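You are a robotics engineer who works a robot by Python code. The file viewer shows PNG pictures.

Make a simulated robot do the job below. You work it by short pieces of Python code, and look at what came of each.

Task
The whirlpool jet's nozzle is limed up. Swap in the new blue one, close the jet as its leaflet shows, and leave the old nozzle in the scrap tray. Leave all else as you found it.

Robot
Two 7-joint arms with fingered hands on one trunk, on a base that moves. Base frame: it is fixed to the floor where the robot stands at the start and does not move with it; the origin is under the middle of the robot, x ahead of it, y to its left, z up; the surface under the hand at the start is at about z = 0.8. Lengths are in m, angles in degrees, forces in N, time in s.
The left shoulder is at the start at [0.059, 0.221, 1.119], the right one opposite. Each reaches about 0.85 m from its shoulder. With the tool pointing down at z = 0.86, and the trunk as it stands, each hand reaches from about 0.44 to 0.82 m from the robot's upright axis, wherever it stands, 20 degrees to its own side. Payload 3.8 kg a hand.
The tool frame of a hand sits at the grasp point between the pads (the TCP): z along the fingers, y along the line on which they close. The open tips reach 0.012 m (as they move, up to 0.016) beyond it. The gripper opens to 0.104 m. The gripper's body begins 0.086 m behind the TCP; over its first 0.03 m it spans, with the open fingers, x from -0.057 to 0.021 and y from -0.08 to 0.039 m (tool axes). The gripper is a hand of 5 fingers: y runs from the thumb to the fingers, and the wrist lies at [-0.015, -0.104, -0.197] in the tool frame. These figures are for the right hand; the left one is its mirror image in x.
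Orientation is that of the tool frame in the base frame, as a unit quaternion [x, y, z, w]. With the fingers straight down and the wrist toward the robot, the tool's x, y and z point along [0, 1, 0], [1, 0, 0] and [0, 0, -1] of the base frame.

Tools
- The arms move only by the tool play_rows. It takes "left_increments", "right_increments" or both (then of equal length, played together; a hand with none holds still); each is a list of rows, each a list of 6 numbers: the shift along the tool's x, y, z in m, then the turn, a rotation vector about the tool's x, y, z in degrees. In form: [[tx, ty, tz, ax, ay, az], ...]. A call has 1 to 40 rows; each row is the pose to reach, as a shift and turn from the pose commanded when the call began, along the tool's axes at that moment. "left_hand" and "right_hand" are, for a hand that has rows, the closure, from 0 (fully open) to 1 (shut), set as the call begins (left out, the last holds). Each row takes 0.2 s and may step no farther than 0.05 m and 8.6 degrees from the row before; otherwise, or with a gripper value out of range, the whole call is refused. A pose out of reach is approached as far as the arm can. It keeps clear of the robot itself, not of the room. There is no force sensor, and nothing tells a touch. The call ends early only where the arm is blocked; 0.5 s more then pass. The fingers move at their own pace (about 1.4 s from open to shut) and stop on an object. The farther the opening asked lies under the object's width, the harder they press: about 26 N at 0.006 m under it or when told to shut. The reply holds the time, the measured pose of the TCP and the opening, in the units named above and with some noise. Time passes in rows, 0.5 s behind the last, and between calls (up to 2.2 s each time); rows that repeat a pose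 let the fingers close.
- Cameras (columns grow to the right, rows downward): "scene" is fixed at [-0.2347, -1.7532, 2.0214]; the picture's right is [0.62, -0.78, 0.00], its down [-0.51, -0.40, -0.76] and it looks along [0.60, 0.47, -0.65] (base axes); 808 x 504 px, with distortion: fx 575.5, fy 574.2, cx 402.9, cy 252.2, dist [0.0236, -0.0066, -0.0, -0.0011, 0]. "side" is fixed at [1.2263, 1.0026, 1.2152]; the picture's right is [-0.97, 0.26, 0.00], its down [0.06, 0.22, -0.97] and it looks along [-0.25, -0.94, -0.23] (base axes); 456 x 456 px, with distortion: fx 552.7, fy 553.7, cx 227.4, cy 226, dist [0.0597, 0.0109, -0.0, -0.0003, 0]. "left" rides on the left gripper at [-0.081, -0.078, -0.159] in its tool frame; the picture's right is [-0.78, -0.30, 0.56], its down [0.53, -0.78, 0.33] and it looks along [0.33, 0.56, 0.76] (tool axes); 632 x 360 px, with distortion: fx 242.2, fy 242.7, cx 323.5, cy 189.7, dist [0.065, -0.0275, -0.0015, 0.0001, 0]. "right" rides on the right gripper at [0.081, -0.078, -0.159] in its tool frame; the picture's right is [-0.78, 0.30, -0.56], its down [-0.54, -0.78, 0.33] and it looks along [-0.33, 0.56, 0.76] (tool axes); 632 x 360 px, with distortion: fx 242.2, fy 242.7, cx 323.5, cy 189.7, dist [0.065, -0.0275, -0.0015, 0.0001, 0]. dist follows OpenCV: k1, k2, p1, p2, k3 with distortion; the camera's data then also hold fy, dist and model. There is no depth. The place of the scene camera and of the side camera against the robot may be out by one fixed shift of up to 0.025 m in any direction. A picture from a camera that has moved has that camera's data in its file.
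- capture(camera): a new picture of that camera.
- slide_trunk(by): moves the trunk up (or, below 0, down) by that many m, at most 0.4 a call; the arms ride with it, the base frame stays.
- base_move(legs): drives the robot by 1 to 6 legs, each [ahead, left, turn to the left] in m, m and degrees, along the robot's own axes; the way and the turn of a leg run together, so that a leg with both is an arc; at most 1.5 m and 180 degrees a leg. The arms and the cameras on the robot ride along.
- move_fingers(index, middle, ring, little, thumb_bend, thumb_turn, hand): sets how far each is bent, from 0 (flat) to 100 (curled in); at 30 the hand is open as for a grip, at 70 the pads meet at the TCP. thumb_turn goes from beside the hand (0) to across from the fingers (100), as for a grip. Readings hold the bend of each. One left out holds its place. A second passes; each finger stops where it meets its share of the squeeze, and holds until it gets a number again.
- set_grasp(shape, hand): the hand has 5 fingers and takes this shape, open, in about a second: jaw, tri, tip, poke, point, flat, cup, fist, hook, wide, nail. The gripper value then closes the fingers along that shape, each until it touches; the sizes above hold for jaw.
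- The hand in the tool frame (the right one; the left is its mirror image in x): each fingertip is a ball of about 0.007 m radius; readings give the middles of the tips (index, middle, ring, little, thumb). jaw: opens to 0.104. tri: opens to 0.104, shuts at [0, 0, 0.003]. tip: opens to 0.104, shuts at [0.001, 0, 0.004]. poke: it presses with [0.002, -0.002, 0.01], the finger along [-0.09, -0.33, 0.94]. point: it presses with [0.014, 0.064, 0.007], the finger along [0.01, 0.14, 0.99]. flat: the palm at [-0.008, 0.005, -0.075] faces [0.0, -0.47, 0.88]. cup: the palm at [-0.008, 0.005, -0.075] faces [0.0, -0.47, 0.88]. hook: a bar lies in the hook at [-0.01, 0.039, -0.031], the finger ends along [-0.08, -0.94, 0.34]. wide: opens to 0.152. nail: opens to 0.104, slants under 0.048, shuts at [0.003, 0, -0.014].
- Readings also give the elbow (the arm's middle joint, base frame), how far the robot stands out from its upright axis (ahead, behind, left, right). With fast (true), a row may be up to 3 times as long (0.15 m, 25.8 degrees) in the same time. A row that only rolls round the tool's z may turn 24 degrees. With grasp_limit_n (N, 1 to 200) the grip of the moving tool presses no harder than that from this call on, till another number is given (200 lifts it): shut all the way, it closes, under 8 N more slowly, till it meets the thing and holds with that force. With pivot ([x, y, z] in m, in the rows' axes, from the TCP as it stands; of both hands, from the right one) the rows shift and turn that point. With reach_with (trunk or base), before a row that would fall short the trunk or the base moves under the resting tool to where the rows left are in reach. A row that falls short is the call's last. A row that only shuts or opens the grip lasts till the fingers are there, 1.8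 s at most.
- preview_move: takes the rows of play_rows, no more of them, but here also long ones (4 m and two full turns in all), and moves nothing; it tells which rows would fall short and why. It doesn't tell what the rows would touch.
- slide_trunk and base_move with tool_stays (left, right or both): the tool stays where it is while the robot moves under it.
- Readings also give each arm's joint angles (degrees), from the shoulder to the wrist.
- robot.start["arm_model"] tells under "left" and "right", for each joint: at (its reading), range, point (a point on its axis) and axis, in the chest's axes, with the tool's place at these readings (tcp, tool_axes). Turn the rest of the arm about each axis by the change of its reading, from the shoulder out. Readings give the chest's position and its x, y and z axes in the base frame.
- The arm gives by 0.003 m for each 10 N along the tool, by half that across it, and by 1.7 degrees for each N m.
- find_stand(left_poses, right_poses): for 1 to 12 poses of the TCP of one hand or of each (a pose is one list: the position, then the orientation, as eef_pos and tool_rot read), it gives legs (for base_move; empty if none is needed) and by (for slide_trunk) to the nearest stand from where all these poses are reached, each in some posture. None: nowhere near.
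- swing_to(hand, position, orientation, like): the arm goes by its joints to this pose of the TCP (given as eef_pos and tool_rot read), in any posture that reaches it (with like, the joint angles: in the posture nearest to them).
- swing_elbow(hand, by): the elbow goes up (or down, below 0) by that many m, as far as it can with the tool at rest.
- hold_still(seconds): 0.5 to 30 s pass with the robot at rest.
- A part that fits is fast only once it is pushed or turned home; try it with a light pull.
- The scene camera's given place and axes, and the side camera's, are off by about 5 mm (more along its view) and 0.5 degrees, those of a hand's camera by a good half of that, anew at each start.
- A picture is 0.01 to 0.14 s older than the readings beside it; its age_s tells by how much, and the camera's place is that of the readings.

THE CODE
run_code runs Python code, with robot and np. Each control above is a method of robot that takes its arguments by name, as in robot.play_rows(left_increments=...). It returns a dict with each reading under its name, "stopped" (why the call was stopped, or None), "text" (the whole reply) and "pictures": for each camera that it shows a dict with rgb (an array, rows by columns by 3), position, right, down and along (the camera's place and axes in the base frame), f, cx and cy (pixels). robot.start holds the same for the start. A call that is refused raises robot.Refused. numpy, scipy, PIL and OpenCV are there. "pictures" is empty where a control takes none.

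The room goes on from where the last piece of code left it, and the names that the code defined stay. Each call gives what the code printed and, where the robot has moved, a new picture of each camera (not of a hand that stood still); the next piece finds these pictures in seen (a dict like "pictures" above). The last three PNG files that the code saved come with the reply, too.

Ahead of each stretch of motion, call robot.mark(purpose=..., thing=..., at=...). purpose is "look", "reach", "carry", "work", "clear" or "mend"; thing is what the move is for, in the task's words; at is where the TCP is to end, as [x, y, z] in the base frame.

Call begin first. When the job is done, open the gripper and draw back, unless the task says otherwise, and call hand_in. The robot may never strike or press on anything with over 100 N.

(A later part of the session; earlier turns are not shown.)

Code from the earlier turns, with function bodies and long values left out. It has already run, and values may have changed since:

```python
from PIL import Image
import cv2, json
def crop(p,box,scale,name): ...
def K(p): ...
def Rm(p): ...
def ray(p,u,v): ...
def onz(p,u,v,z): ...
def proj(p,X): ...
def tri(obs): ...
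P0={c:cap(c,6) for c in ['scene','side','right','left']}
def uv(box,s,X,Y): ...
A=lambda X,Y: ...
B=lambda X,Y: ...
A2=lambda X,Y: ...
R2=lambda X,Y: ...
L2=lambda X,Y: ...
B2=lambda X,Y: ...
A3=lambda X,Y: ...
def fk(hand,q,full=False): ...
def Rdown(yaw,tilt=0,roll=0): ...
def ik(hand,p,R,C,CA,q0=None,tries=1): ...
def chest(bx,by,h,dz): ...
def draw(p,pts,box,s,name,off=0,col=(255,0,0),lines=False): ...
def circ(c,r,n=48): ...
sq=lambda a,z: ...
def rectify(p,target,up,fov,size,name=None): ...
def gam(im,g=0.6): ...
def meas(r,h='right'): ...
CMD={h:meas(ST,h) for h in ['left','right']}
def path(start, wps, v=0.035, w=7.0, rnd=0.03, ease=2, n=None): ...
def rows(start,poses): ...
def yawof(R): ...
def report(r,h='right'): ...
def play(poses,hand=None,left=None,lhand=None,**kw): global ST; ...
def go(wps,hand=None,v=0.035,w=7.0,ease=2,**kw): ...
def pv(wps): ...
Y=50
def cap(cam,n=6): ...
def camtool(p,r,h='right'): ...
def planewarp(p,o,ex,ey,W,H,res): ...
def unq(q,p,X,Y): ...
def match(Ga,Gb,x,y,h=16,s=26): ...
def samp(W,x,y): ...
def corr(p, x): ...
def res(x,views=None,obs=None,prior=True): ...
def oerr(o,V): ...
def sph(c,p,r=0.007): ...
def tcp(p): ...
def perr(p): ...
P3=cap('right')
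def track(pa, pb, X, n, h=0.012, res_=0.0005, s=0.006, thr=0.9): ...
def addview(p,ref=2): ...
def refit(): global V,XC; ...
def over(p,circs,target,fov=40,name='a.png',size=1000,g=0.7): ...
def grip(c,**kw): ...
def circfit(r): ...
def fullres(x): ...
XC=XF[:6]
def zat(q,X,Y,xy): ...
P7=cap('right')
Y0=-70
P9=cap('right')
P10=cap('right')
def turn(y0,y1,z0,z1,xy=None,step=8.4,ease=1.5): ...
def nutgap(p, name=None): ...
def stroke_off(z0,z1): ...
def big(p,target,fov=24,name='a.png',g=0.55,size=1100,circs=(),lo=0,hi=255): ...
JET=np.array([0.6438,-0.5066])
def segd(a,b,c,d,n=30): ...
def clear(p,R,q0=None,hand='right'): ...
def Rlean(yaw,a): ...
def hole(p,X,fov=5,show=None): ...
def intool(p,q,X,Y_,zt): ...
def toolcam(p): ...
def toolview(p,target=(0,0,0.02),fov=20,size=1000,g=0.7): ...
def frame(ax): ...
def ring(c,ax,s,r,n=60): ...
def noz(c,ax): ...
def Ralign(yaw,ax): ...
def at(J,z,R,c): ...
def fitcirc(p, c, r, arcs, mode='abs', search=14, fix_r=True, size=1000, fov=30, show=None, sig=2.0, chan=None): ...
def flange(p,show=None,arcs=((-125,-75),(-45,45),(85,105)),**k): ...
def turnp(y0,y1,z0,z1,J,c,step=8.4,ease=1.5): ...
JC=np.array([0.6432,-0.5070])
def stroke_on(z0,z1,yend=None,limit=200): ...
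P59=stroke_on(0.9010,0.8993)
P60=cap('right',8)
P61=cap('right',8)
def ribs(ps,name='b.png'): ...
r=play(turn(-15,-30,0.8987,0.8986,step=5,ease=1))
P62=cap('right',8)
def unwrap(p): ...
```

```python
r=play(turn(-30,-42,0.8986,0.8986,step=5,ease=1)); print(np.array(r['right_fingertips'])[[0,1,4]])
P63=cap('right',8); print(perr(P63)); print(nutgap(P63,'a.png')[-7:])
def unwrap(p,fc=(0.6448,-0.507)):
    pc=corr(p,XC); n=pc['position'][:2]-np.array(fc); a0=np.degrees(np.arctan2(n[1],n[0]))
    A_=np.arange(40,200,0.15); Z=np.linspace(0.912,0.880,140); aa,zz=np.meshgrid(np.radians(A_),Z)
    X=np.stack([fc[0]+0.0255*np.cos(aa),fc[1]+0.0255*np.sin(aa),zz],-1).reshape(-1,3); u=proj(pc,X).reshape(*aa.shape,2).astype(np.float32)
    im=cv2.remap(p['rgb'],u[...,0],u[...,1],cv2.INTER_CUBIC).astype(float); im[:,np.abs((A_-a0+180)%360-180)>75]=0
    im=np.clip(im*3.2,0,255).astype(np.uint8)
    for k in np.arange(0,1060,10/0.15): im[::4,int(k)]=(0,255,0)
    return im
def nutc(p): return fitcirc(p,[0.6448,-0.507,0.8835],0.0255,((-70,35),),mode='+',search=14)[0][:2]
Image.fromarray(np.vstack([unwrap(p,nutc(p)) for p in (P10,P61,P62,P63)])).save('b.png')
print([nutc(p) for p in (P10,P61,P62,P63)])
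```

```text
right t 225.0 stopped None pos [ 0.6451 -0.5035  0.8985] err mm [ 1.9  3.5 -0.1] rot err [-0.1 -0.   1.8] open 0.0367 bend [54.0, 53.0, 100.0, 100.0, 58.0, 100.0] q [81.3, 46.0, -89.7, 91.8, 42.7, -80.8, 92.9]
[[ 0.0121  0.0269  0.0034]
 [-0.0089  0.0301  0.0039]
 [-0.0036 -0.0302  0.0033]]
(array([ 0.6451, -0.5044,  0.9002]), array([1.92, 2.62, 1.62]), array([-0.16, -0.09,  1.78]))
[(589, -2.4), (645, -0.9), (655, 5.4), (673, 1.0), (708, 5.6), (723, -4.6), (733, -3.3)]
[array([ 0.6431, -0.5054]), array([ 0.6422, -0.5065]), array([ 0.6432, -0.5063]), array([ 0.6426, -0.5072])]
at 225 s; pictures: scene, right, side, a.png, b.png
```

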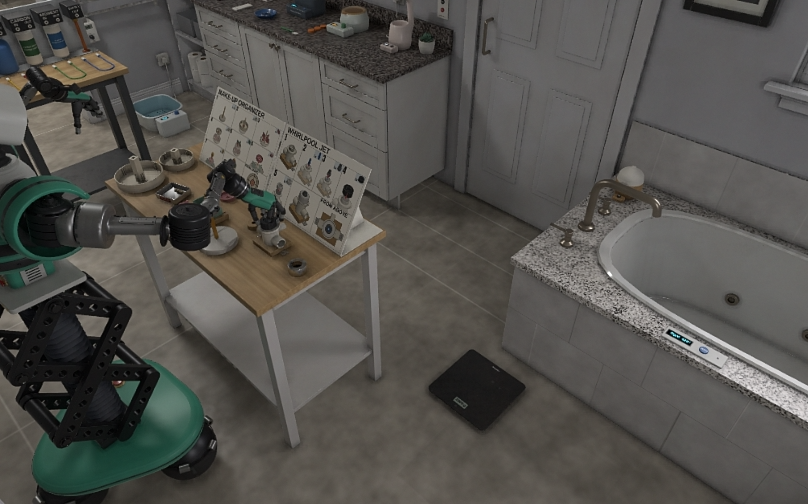

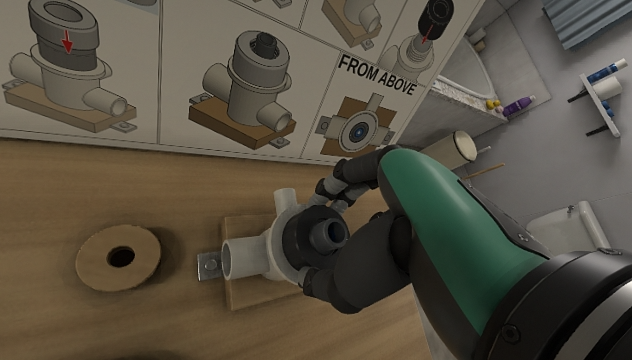

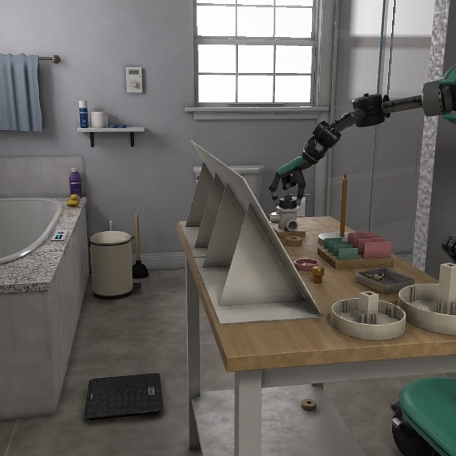

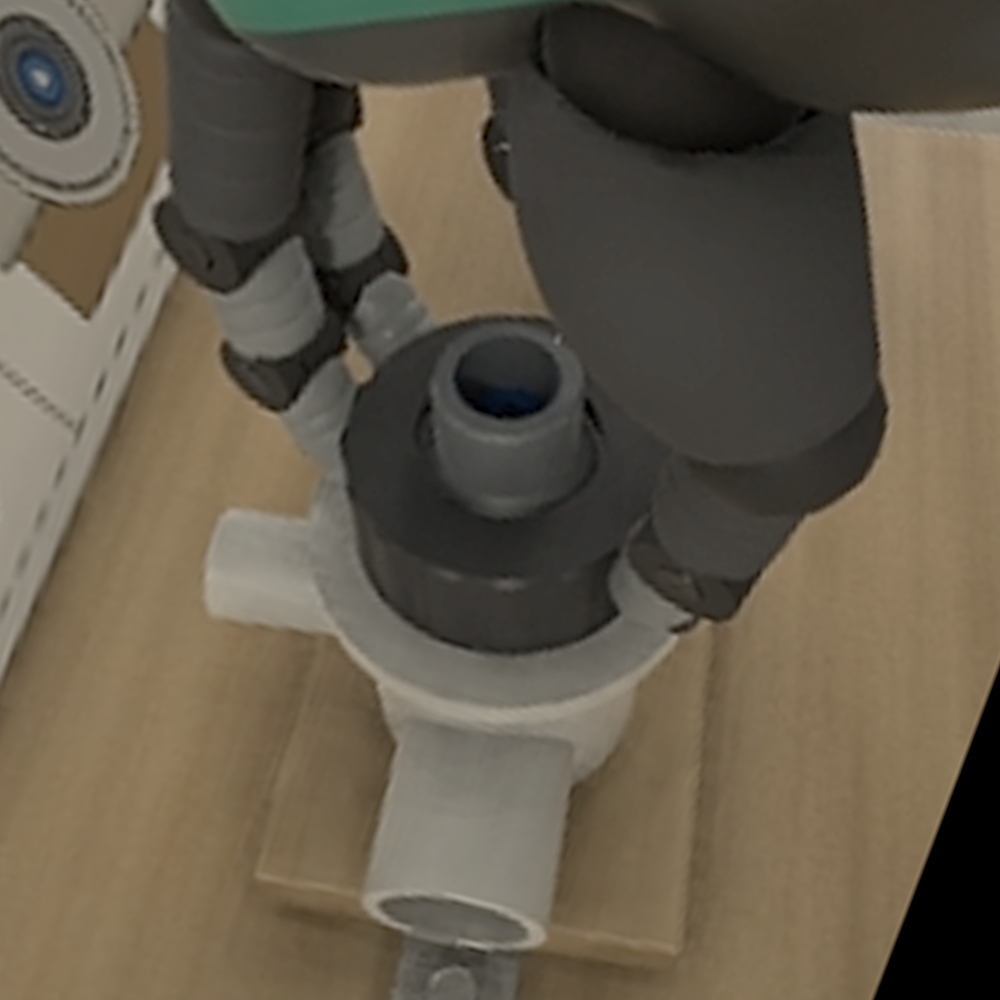

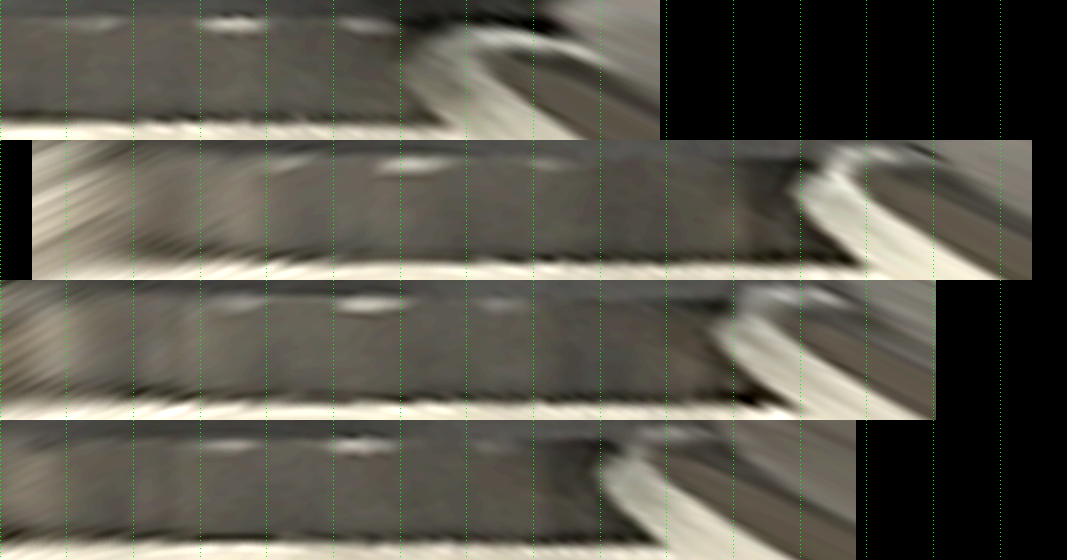

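```python
robot.mark(purpose='clear',thing='black nut of the whirlpool jet',at=[*JC,0.955])
grip(0.2)
TG=np.array([0.6088,-0.6655])
robot.mark(purpose='reach',thing='chrome trim of the whirlpool jet',at=[*TG,0.8225])
wp=[([*JC,0.955],Rdown(-25),0.025),([0.62,-0.62,0.95],Rdown(28),0.04),([*TG,0.885],Rdown(Y),0.03),([*TG,0.845],Rdown(Y),0.02),([*TG,0.8225],Rdown(Y),0.012)]
r=go(wp,w=8)
P64=cap('right',10); print(perr(P64))
def trimc(p,c,show=None): return fitcirc(p,c,0.0165,((-180,180),),mode='+',search=16,fix_r=False,show=show)
ts=[toolview(p,(0,0,0.004),26,600)['rgb'] for p in (P3,P7,P64)]
for t_ in ts:
    for k in range(0,600,100): t_[k,::6]=(0,255,0); t_[::6,k]=(0,255,0)
Image.fromarray(np.hstack(ts)).save('b.png')
qa=big(P64,[*JET,0.88],28,'c.png',g=0.7,size=700); qb=big(P7,[*JET,0.88],28,'c.png',g=0.7,size=700)
Image.fromarray(np.hstack([qa['rgb'],qb['rgb']])).save('c.png')
```

```text
right t 226.5 stopped None pos [ 0.6447 -0.5067  0.8976] err mm [ 1.5  0.3 -1. ] rot err [-0.1  0.2 -0.1] open 0.0841 bend [38.0, 38.0, 96.0, 97.0, 38.0, 98.0] q [81.2, 45.6, -89.7, 91.2, 42.9, -81.9, 94.1]
[[ 0.0085  0.0476  0.0039]
 [-0.0084  0.0487  0.0041]
 [-0.0002 -0.0494  0.0031]]
right t 230.4 stopped None pos [ 0.608  -0.6658  0.821 ] err mm [-0.8 -0.3 -1.5] rot err [0.1 0.3 0.1] open 0.0834 bend [38.0, 38.0, 95.0, 96.0, 39.0, 98.0] q [67.3, 60.7, -80.2, 58.8, 123.1, -52.7, -70.7]
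(array([ 0.6091, -0.6661,  0.822 ]), array([ 0.3 , -0.62, -0.5 ]), array([0.23, 0.22, 0.03]))
at 230 s; pictures: scene, right, side, b.png, c.png
```

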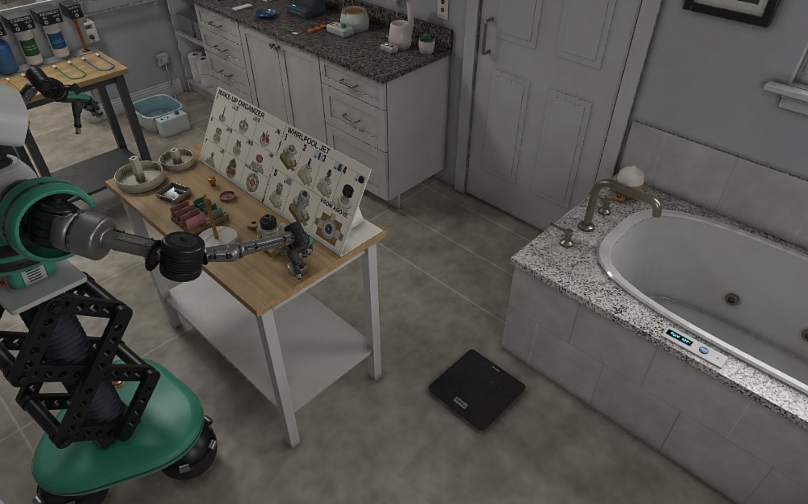

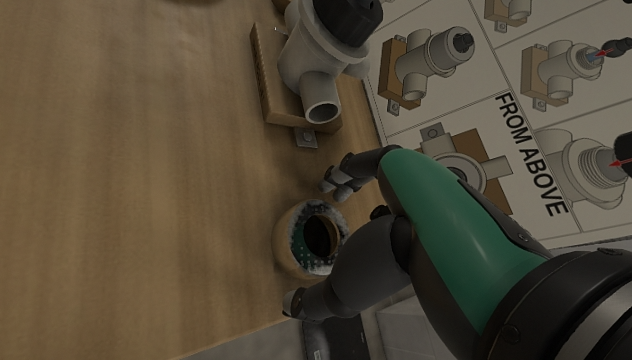

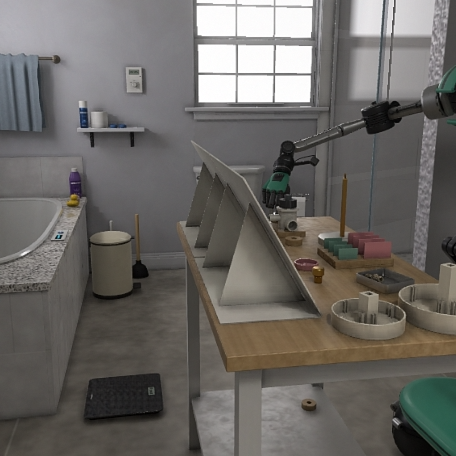

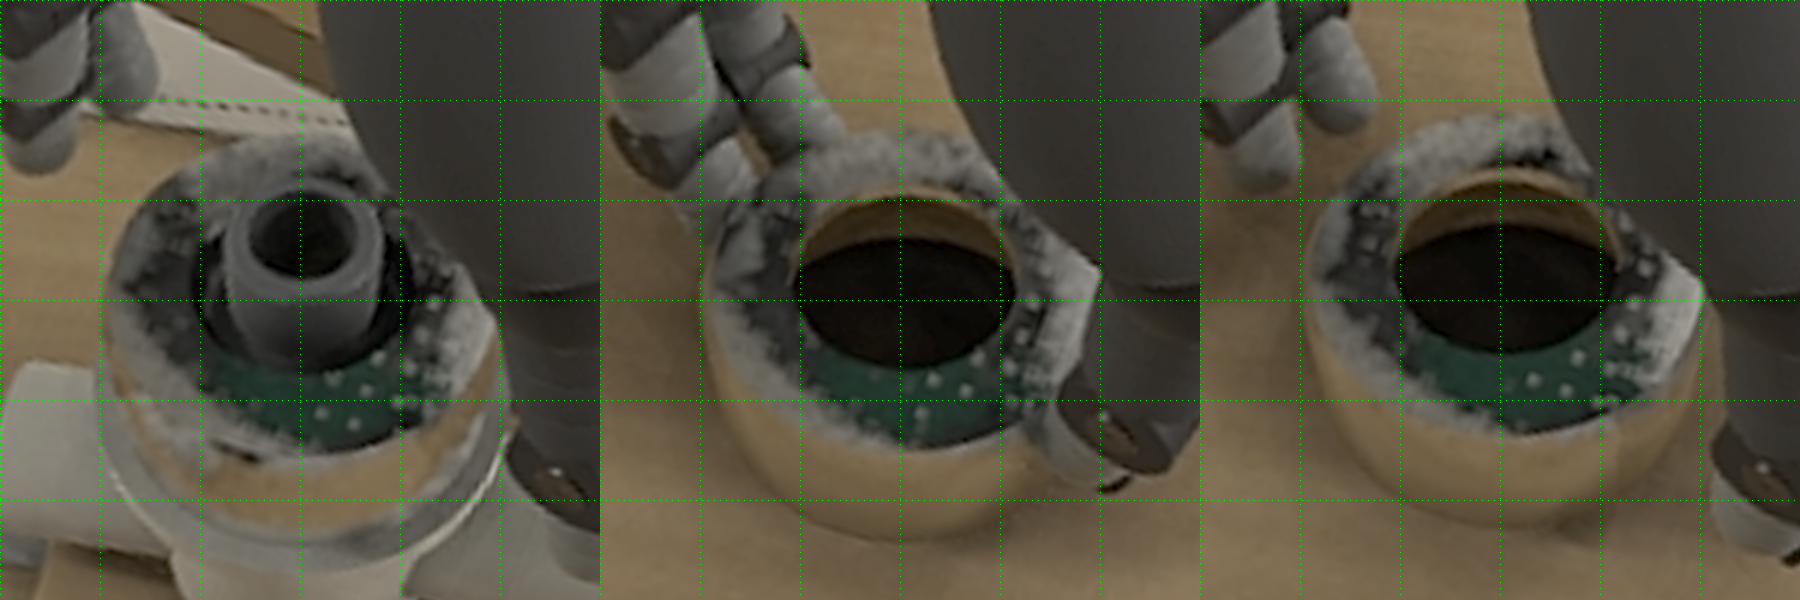

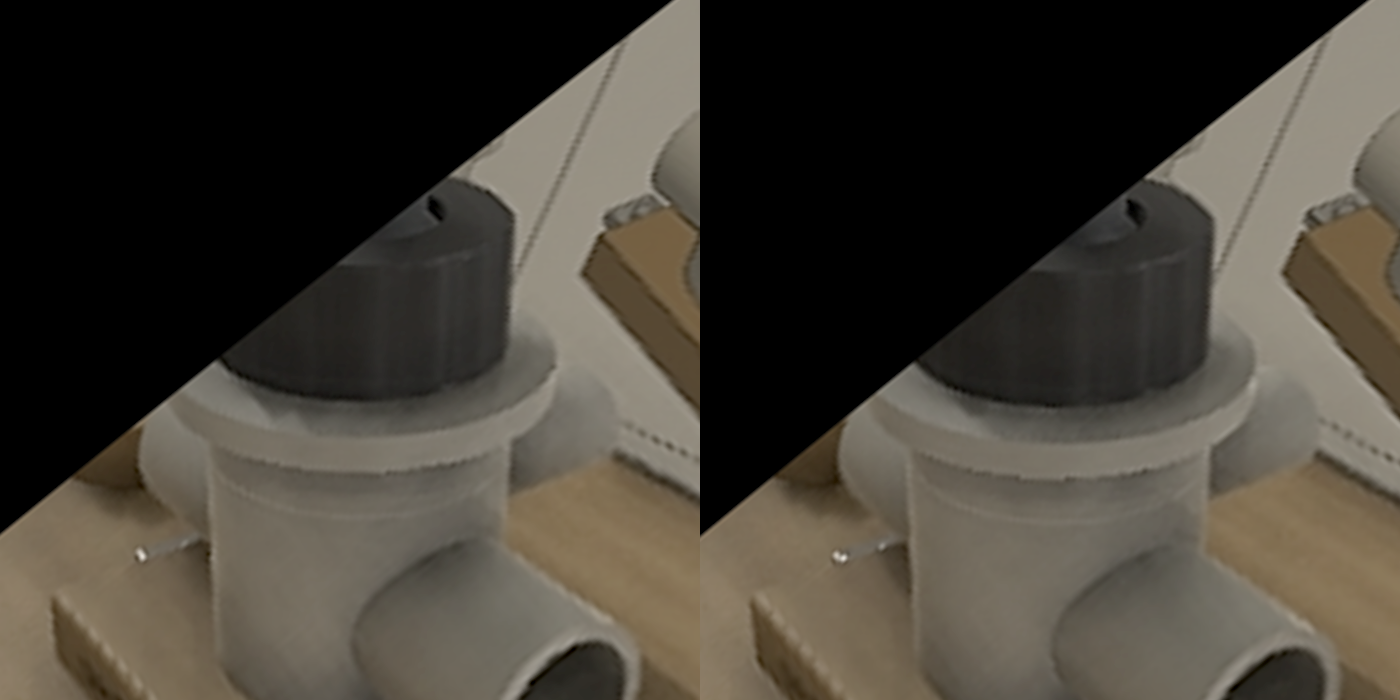

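```python
r=grip(1.0,grasp_limit_n=22); print(circfit(r))
P65=cap('right',8)
JT=np.array([0.6440,-0.5068])
robot.mark(purpose='carry',thing='chrome trim of the whirlpool jet',at=[*JT,0.902])
wp=[([*TG,0.88],Rdown(Y),0.022),([0.615,-0.635,0.96],Rdown(Y),0.035),([0.64,-0.525,0.968],Rdown(Y),0.035),([*JT,0.96],Rdown(Y),0.02),([*JT,0.936],Rdown(Y),0.012)]
r=go(wp); print(np.array(r['right_fingertips'])[[0,1,4]],circfit(r))
P66=cap('right',10); print(perr(P66)); print(flange(P66,arcs=((-85,-60),(-45,45),(60,75)),show='a.png'))
ts=[toolview(p,(0,0,0.004),26,600)['rgb'] for p in (P64,P65,P66)]
for t_ in ts:
    for k in range(0,600,100): t_[k,::6]=(0,255,0); t_[::6,k]=(0,255,0)
Image.fromarray(np.hstack(ts)).save('b.png')
crop(cap('side',10),(268,175,313,220),20,'c.png')
```

```text
right t 232.1 stopped None pos [ 0.6079 -0.6661  0.8212] err mm [-0.9 -0.6 -1.3] rot err [0.1 0.2 0. ] open 0.0524 bend [49.0, 50.0, 97.0, 98.0, 50.0, 100.0] q [67.3, 60.8, -80.2, 58.9, 123.0, -52.6, -70.6]
[[ 0.0091  0.0337  0.0038]
 [-0.009   0.0334  0.0041]
 [-0.0006 -0.0342  0.0027]]
(array([0.0006, 0.0003]), np.float64(0.03449213829193093))
right t 235.4 stopped None pos [ 0.6449 -0.5076  0.9359] err mm [ 0.9 -0.8 -0.1] rot err [0.2 0.3 0. ] open 0.0486 bend [49.0, 50.0, 100.0, 100.0, 54.0, 100.0] q [84.4, 56.3, -86.2, 79.6, 105.4, -51.9, -34.5]
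[[ 0.0091  0.0337  0.0038]
 [-0.009   0.0334  0.0041]
 [-0.0009 -0.033   0.0027]] (array([0.0006, 0.0009]), np.float64(0.03390882399982296))
(array([ 0.6454, -0.5071,  0.9354]), array([ 1.41, -0.3 , -0.58]), array([ 0.14,  0.15, -0.08]))
(array([ 0.6447, -0.5075,  0.882 ]), 0.0338, np.float64(0.5560776062055566))
at 235 s; pictures: scene, right, side, a.png, b.png, c.png
```

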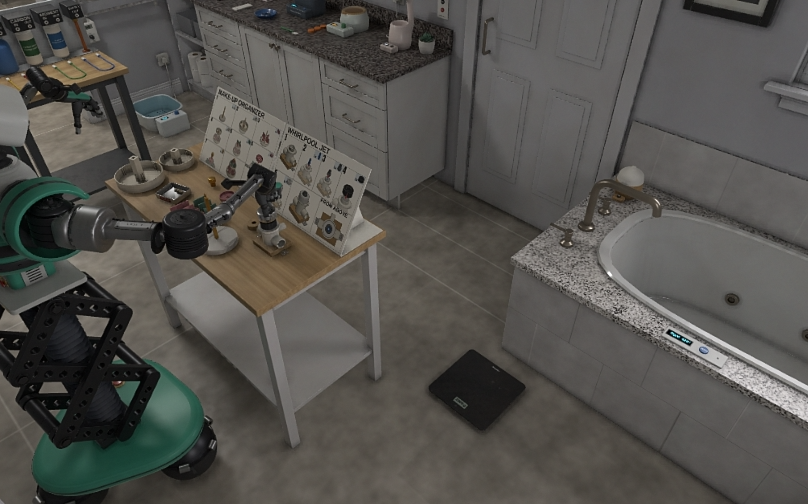

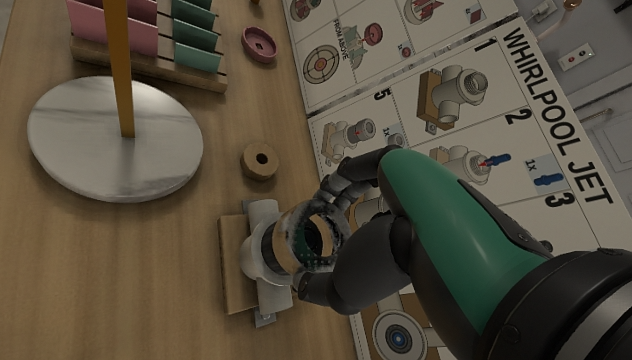

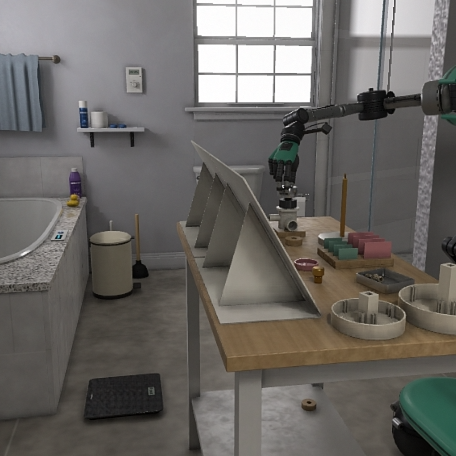

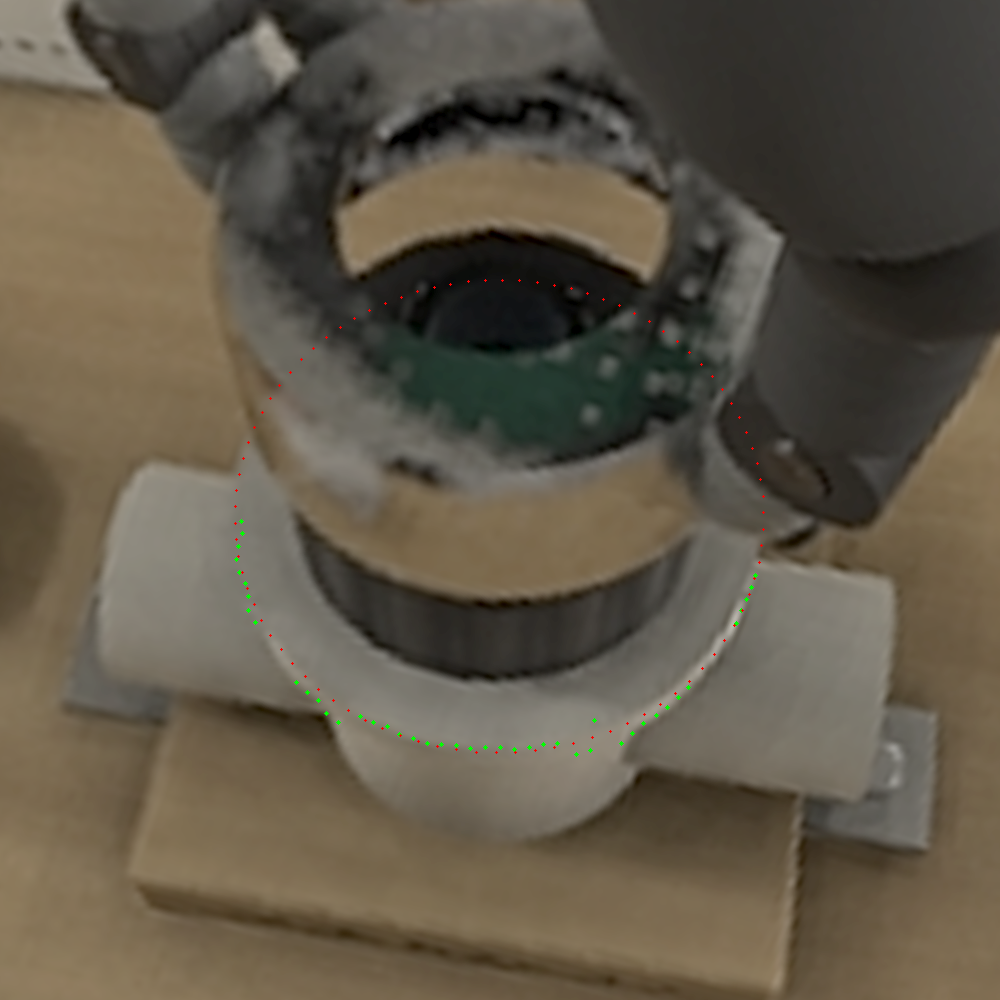

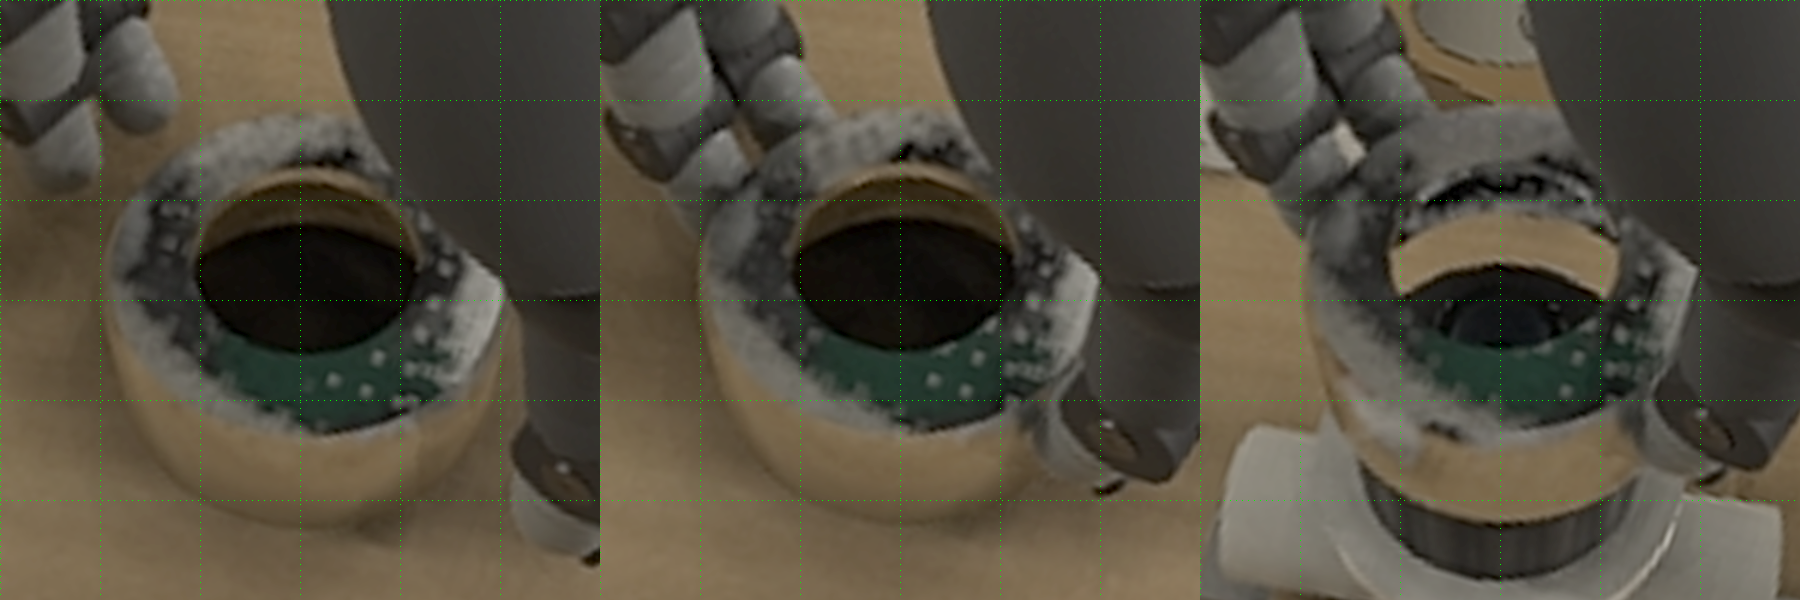

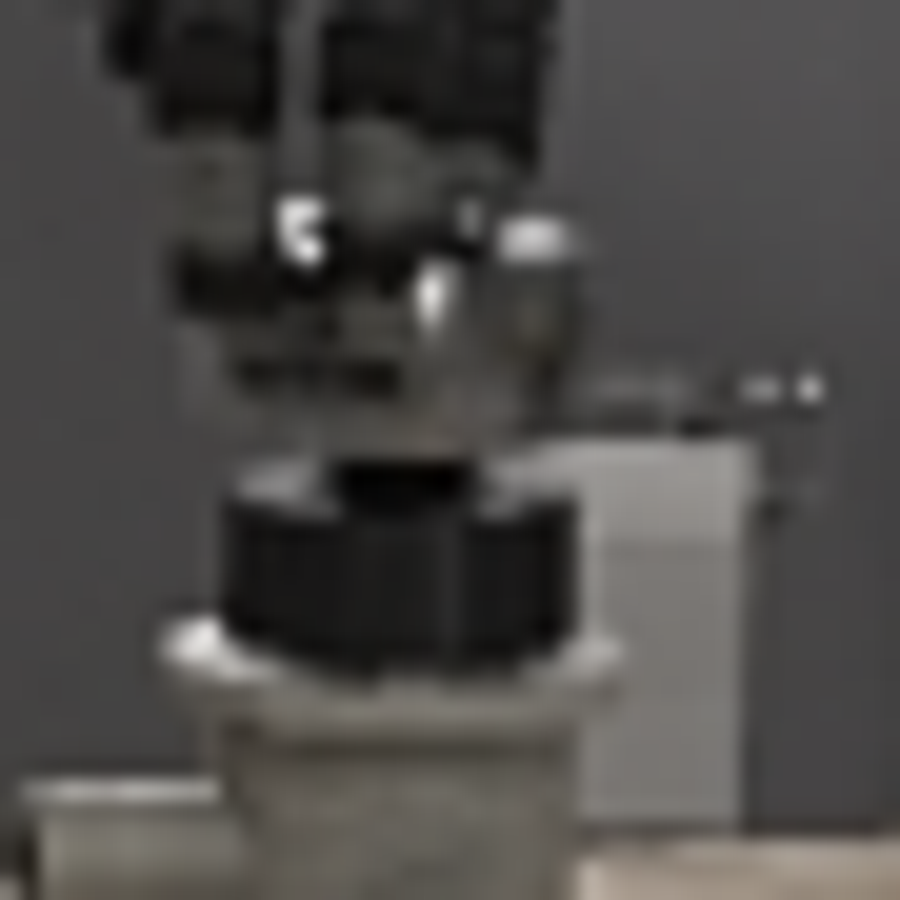

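```python
print(CMD['right'])
p=cap('right',6)
from PIL import Image
Image.fromarray(np.clip(p['rgb'],0,255).astype(np.uint8)).resize((1264,720)).save('r.png')
crop(cap('side',10),(258,150,323,220),14,'c.png')
```

```text
(array([ 0.644 , -0.5068,  0.936 ]), array([[-0.766 ,  0.6428,  0.    ],
       [ 0.6428,  0.766 ,  0.    ],
       [ 0.    ,  0.    , -1.    ]]))
at 235 s; pictures: r.png, c.png
```

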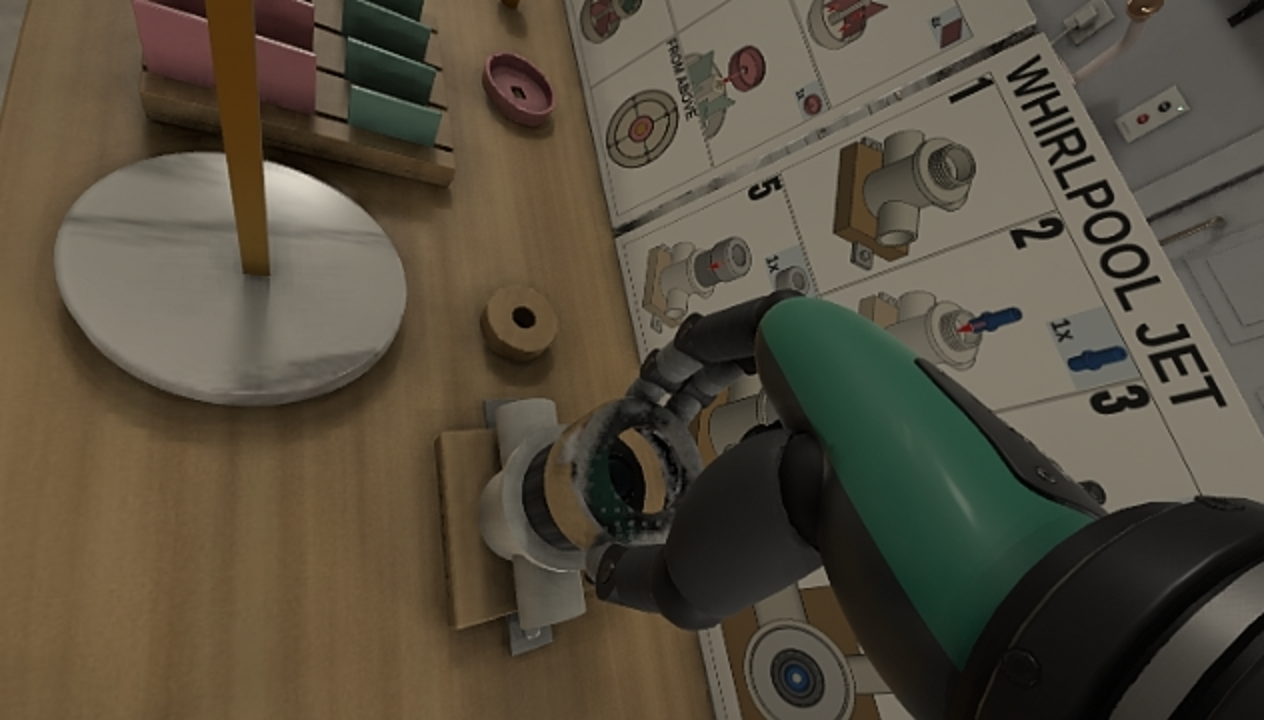

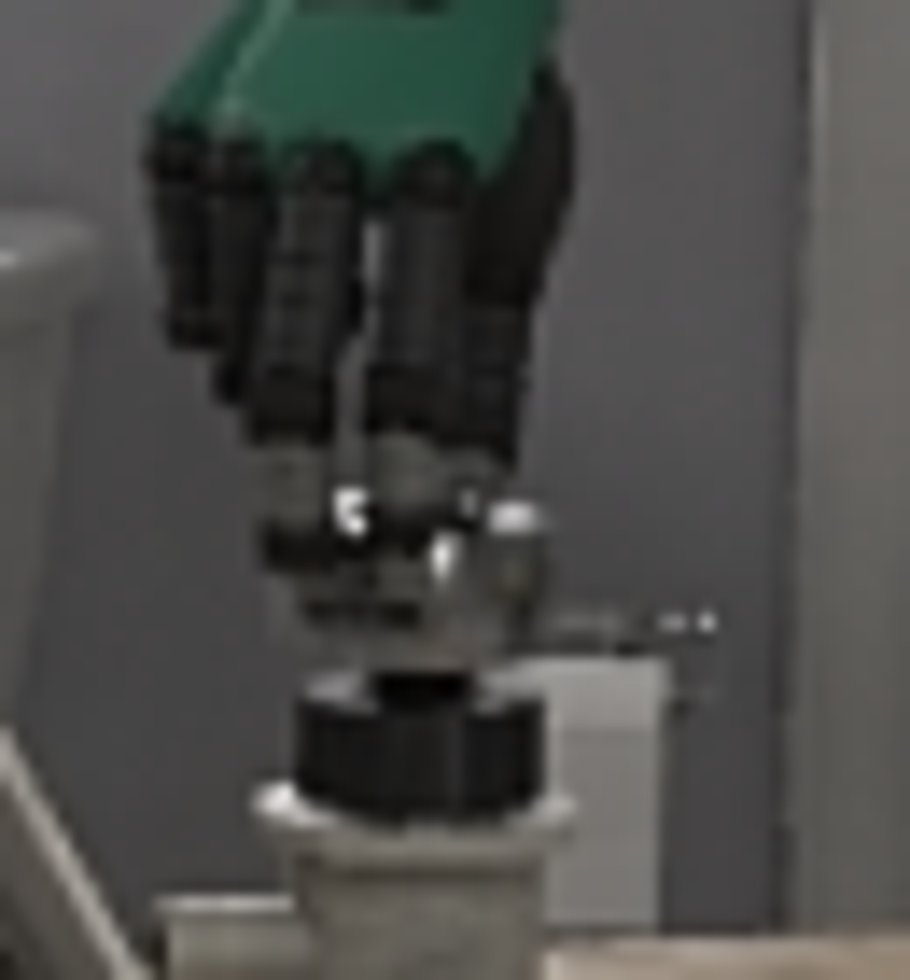

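```python
JT=[0.6428,-0.5074]
robot.mark(purpose='carry',thing='chrome trim of the whirlpool jet',at=[*JT,0.917])
r=go([([*JT,0.929],Rdown(50),0.004),([*JT,0.917],Rdown(50),0.003)],ease=1)
print(np.array(r['right_fingertips'])[[0,1,4]])
P67=cap('right',6); print(perr(P67),tcp(P67))
big(P67,[0.645,-0.507,0.905],fov=30,name='a.png')
crop(cap('side',10),(258,160,323,220),14,'c.png')
```

```text
right t 237.1 stopped None pos [ 0.644  -0.508   0.9158] err mm [ 1.2 -0.6 -1.2] rot err [0.2 0.3 0. ] open 0.0486 bend [49.0, 50.0, 100.0, 100.0, 54.0, 100.0] q [82.1, 55.9, -86.2, 79.0, 105.2, -50.0, -35.6]
[[ 0.0091  0.0337  0.0038]
 [-0.009   0.0334  0.0041]
 [-0.0009 -0.033   0.0027]]
(array([ 0.6447, -0.5063,  0.916 ]), array([ 1.91,  1.12, -1.01]), array([0.29, 0.18, 0.01])) (array([ 0.6447, -0.5063,  0.916 ]), array([[-0.7662,  0.6426, -0.0031],
       [ 0.6426,  0.7662,  0.0051],
       [ 0.0057,  0.0019, -1.    ]]))
at 237 s; pictures: scene, right, side, a.png, c.png
```

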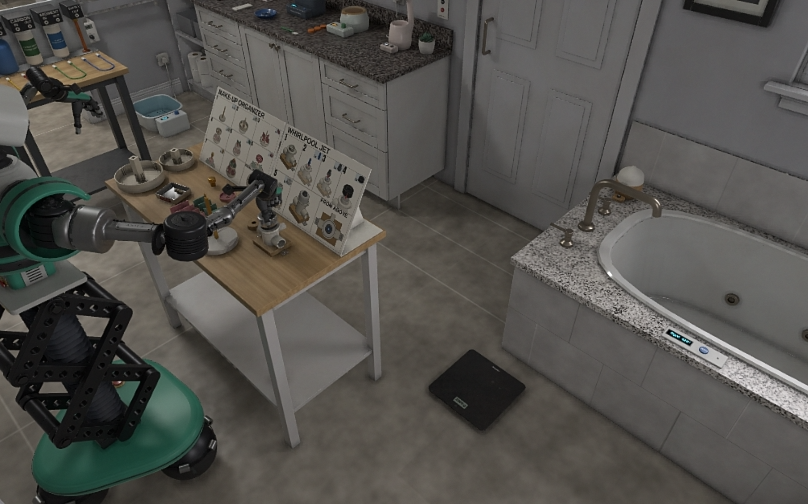

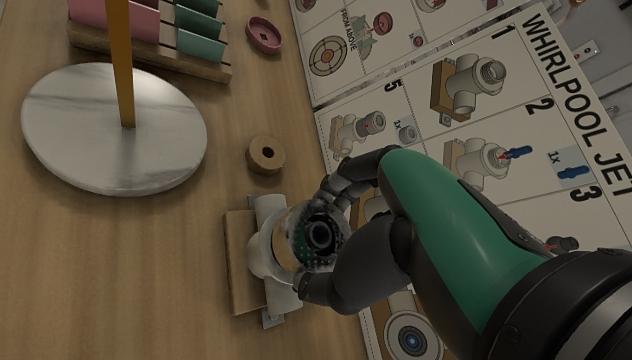

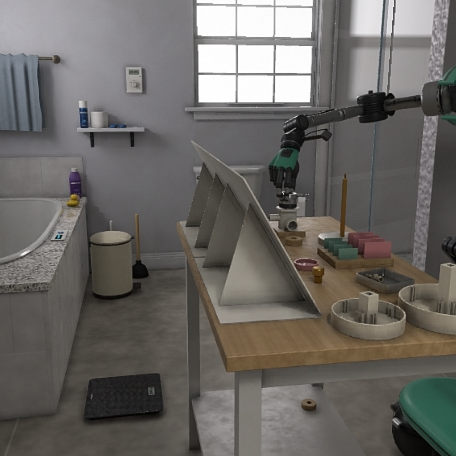

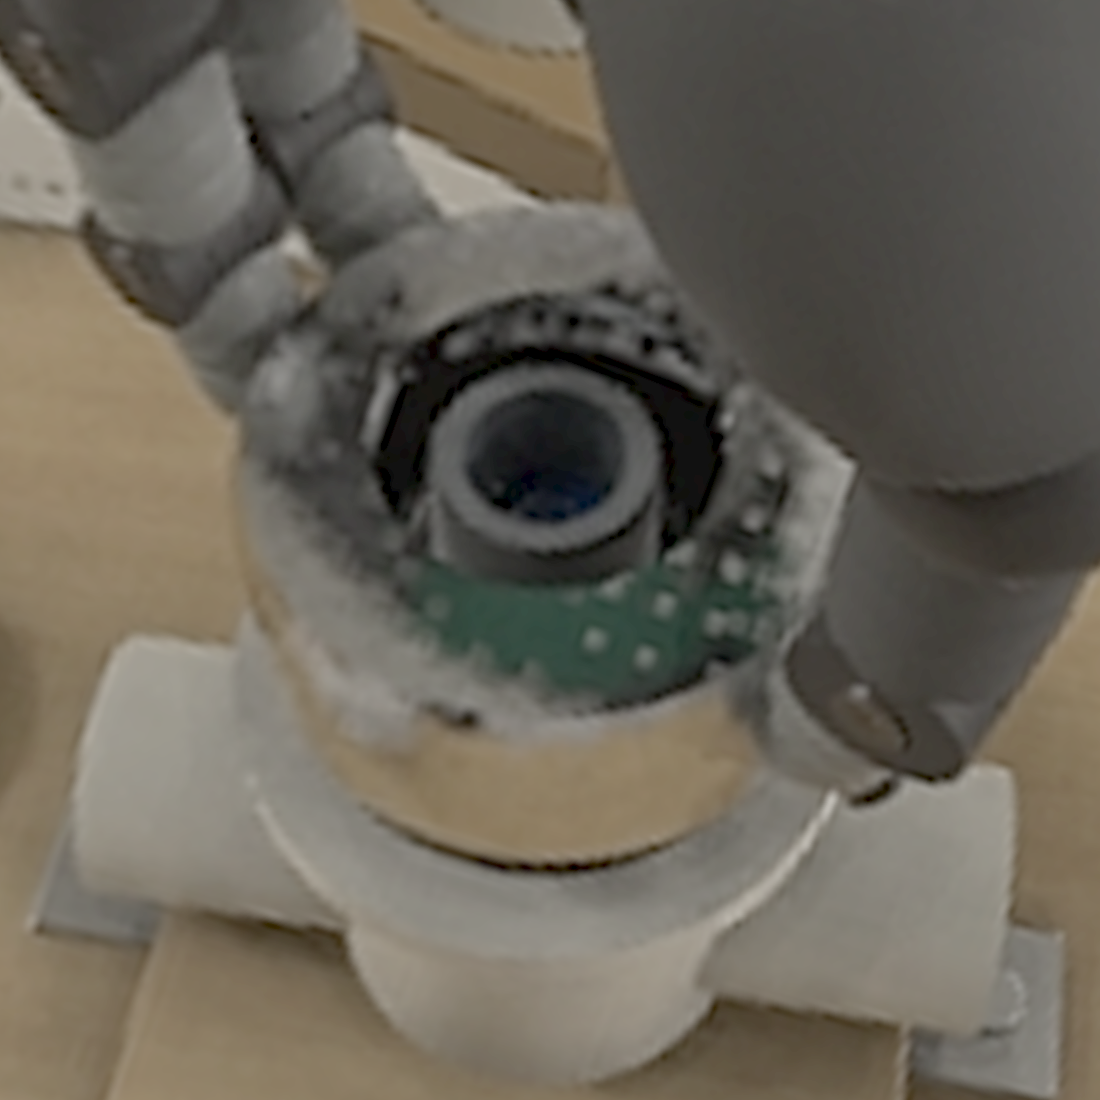

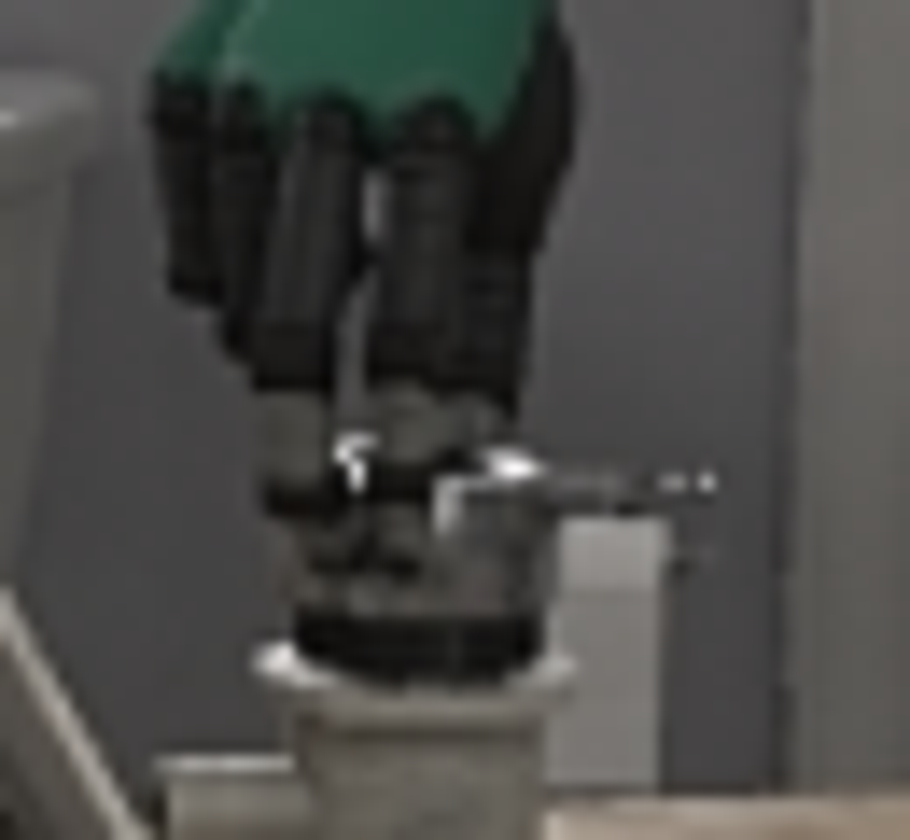

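```python
s=cap('side',6)
a=np.concatenate([P0['side']['rgb'],s['rgb']],1)
Image.fromarray(a).resize((1824,912),Image.BICUBIC).save('cmp.png')
```

```text
at 237 s; pictures: cmp.png
```

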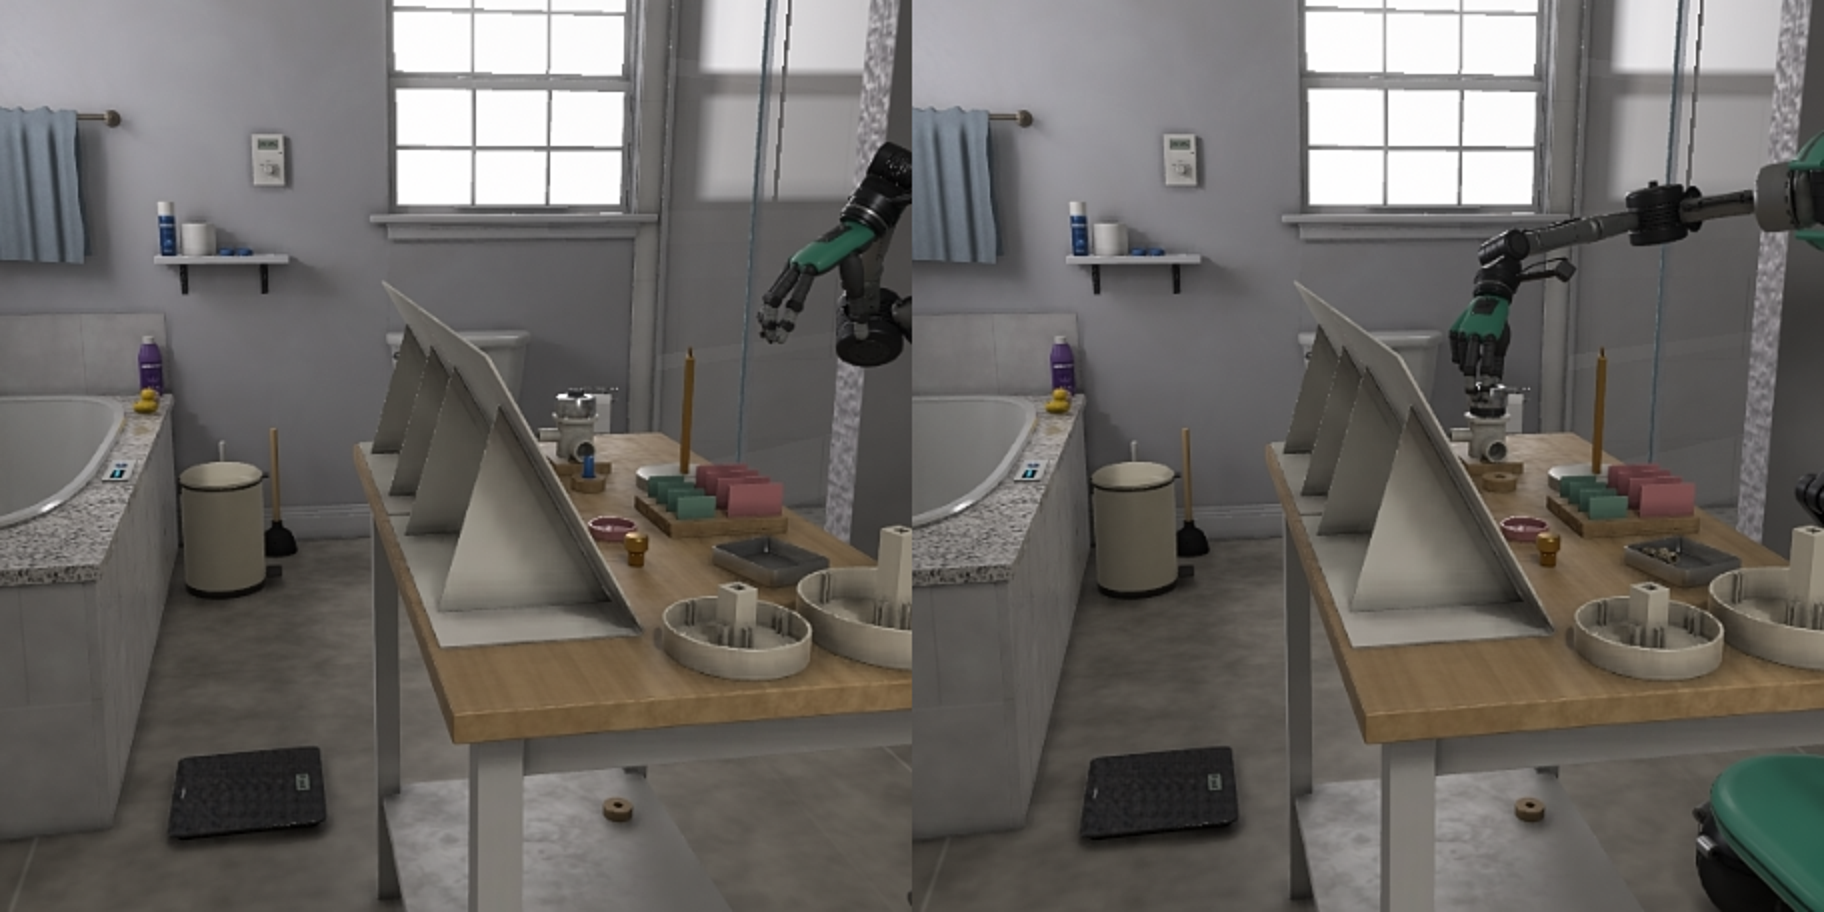

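```python
robot.mark(purpose='work',thing='chrome trim of the whirlpool jet',at=[*JT,0.902])
r=go([([*JT,0.8985],Rdown(50),0.003)],ease=1)
print(np.array(r['right_fingertips'])[[0,1,4]])
P68=cap('right',6); print(perr(P68))
big(P68,[0.645,-0.507,0.895],fov=30,name='a.png')
s=cap('side',10)
a=np.concatenate([P0['side']['rgb'][180:220,268:313],s['rgb'][180:220,268:313]],1)
Image.fromarray(a).resize((1620,720),Image.BICUBIC).save('c.png')
```

```text
right t 238.8 stopped None pos [ 0.6443 -0.5074  0.9009] err mm [1.5 0.  2.4] rot err [0.1 0.1 0. ] open 0.048 bend [49.0, 49.0, 100.0, 100.0, 55.0, 100.0] q [80.3, 55.3, -86.0, 78.0, 105.2, -48.6, -36.9]
[[ 0.0091  0.0337  0.0038]
 [-0.0081  0.0343  0.0045]
 [-0.0011 -0.0329  0.0027]]
(array([ 0.6432, -0.507 ,  0.9015]), array([0.38, 0.4 , 3.  ]), array([ 0.25,  0.02, -0.09]))
at 239 s; pictures: scene, right, side, a.png, c.png
```

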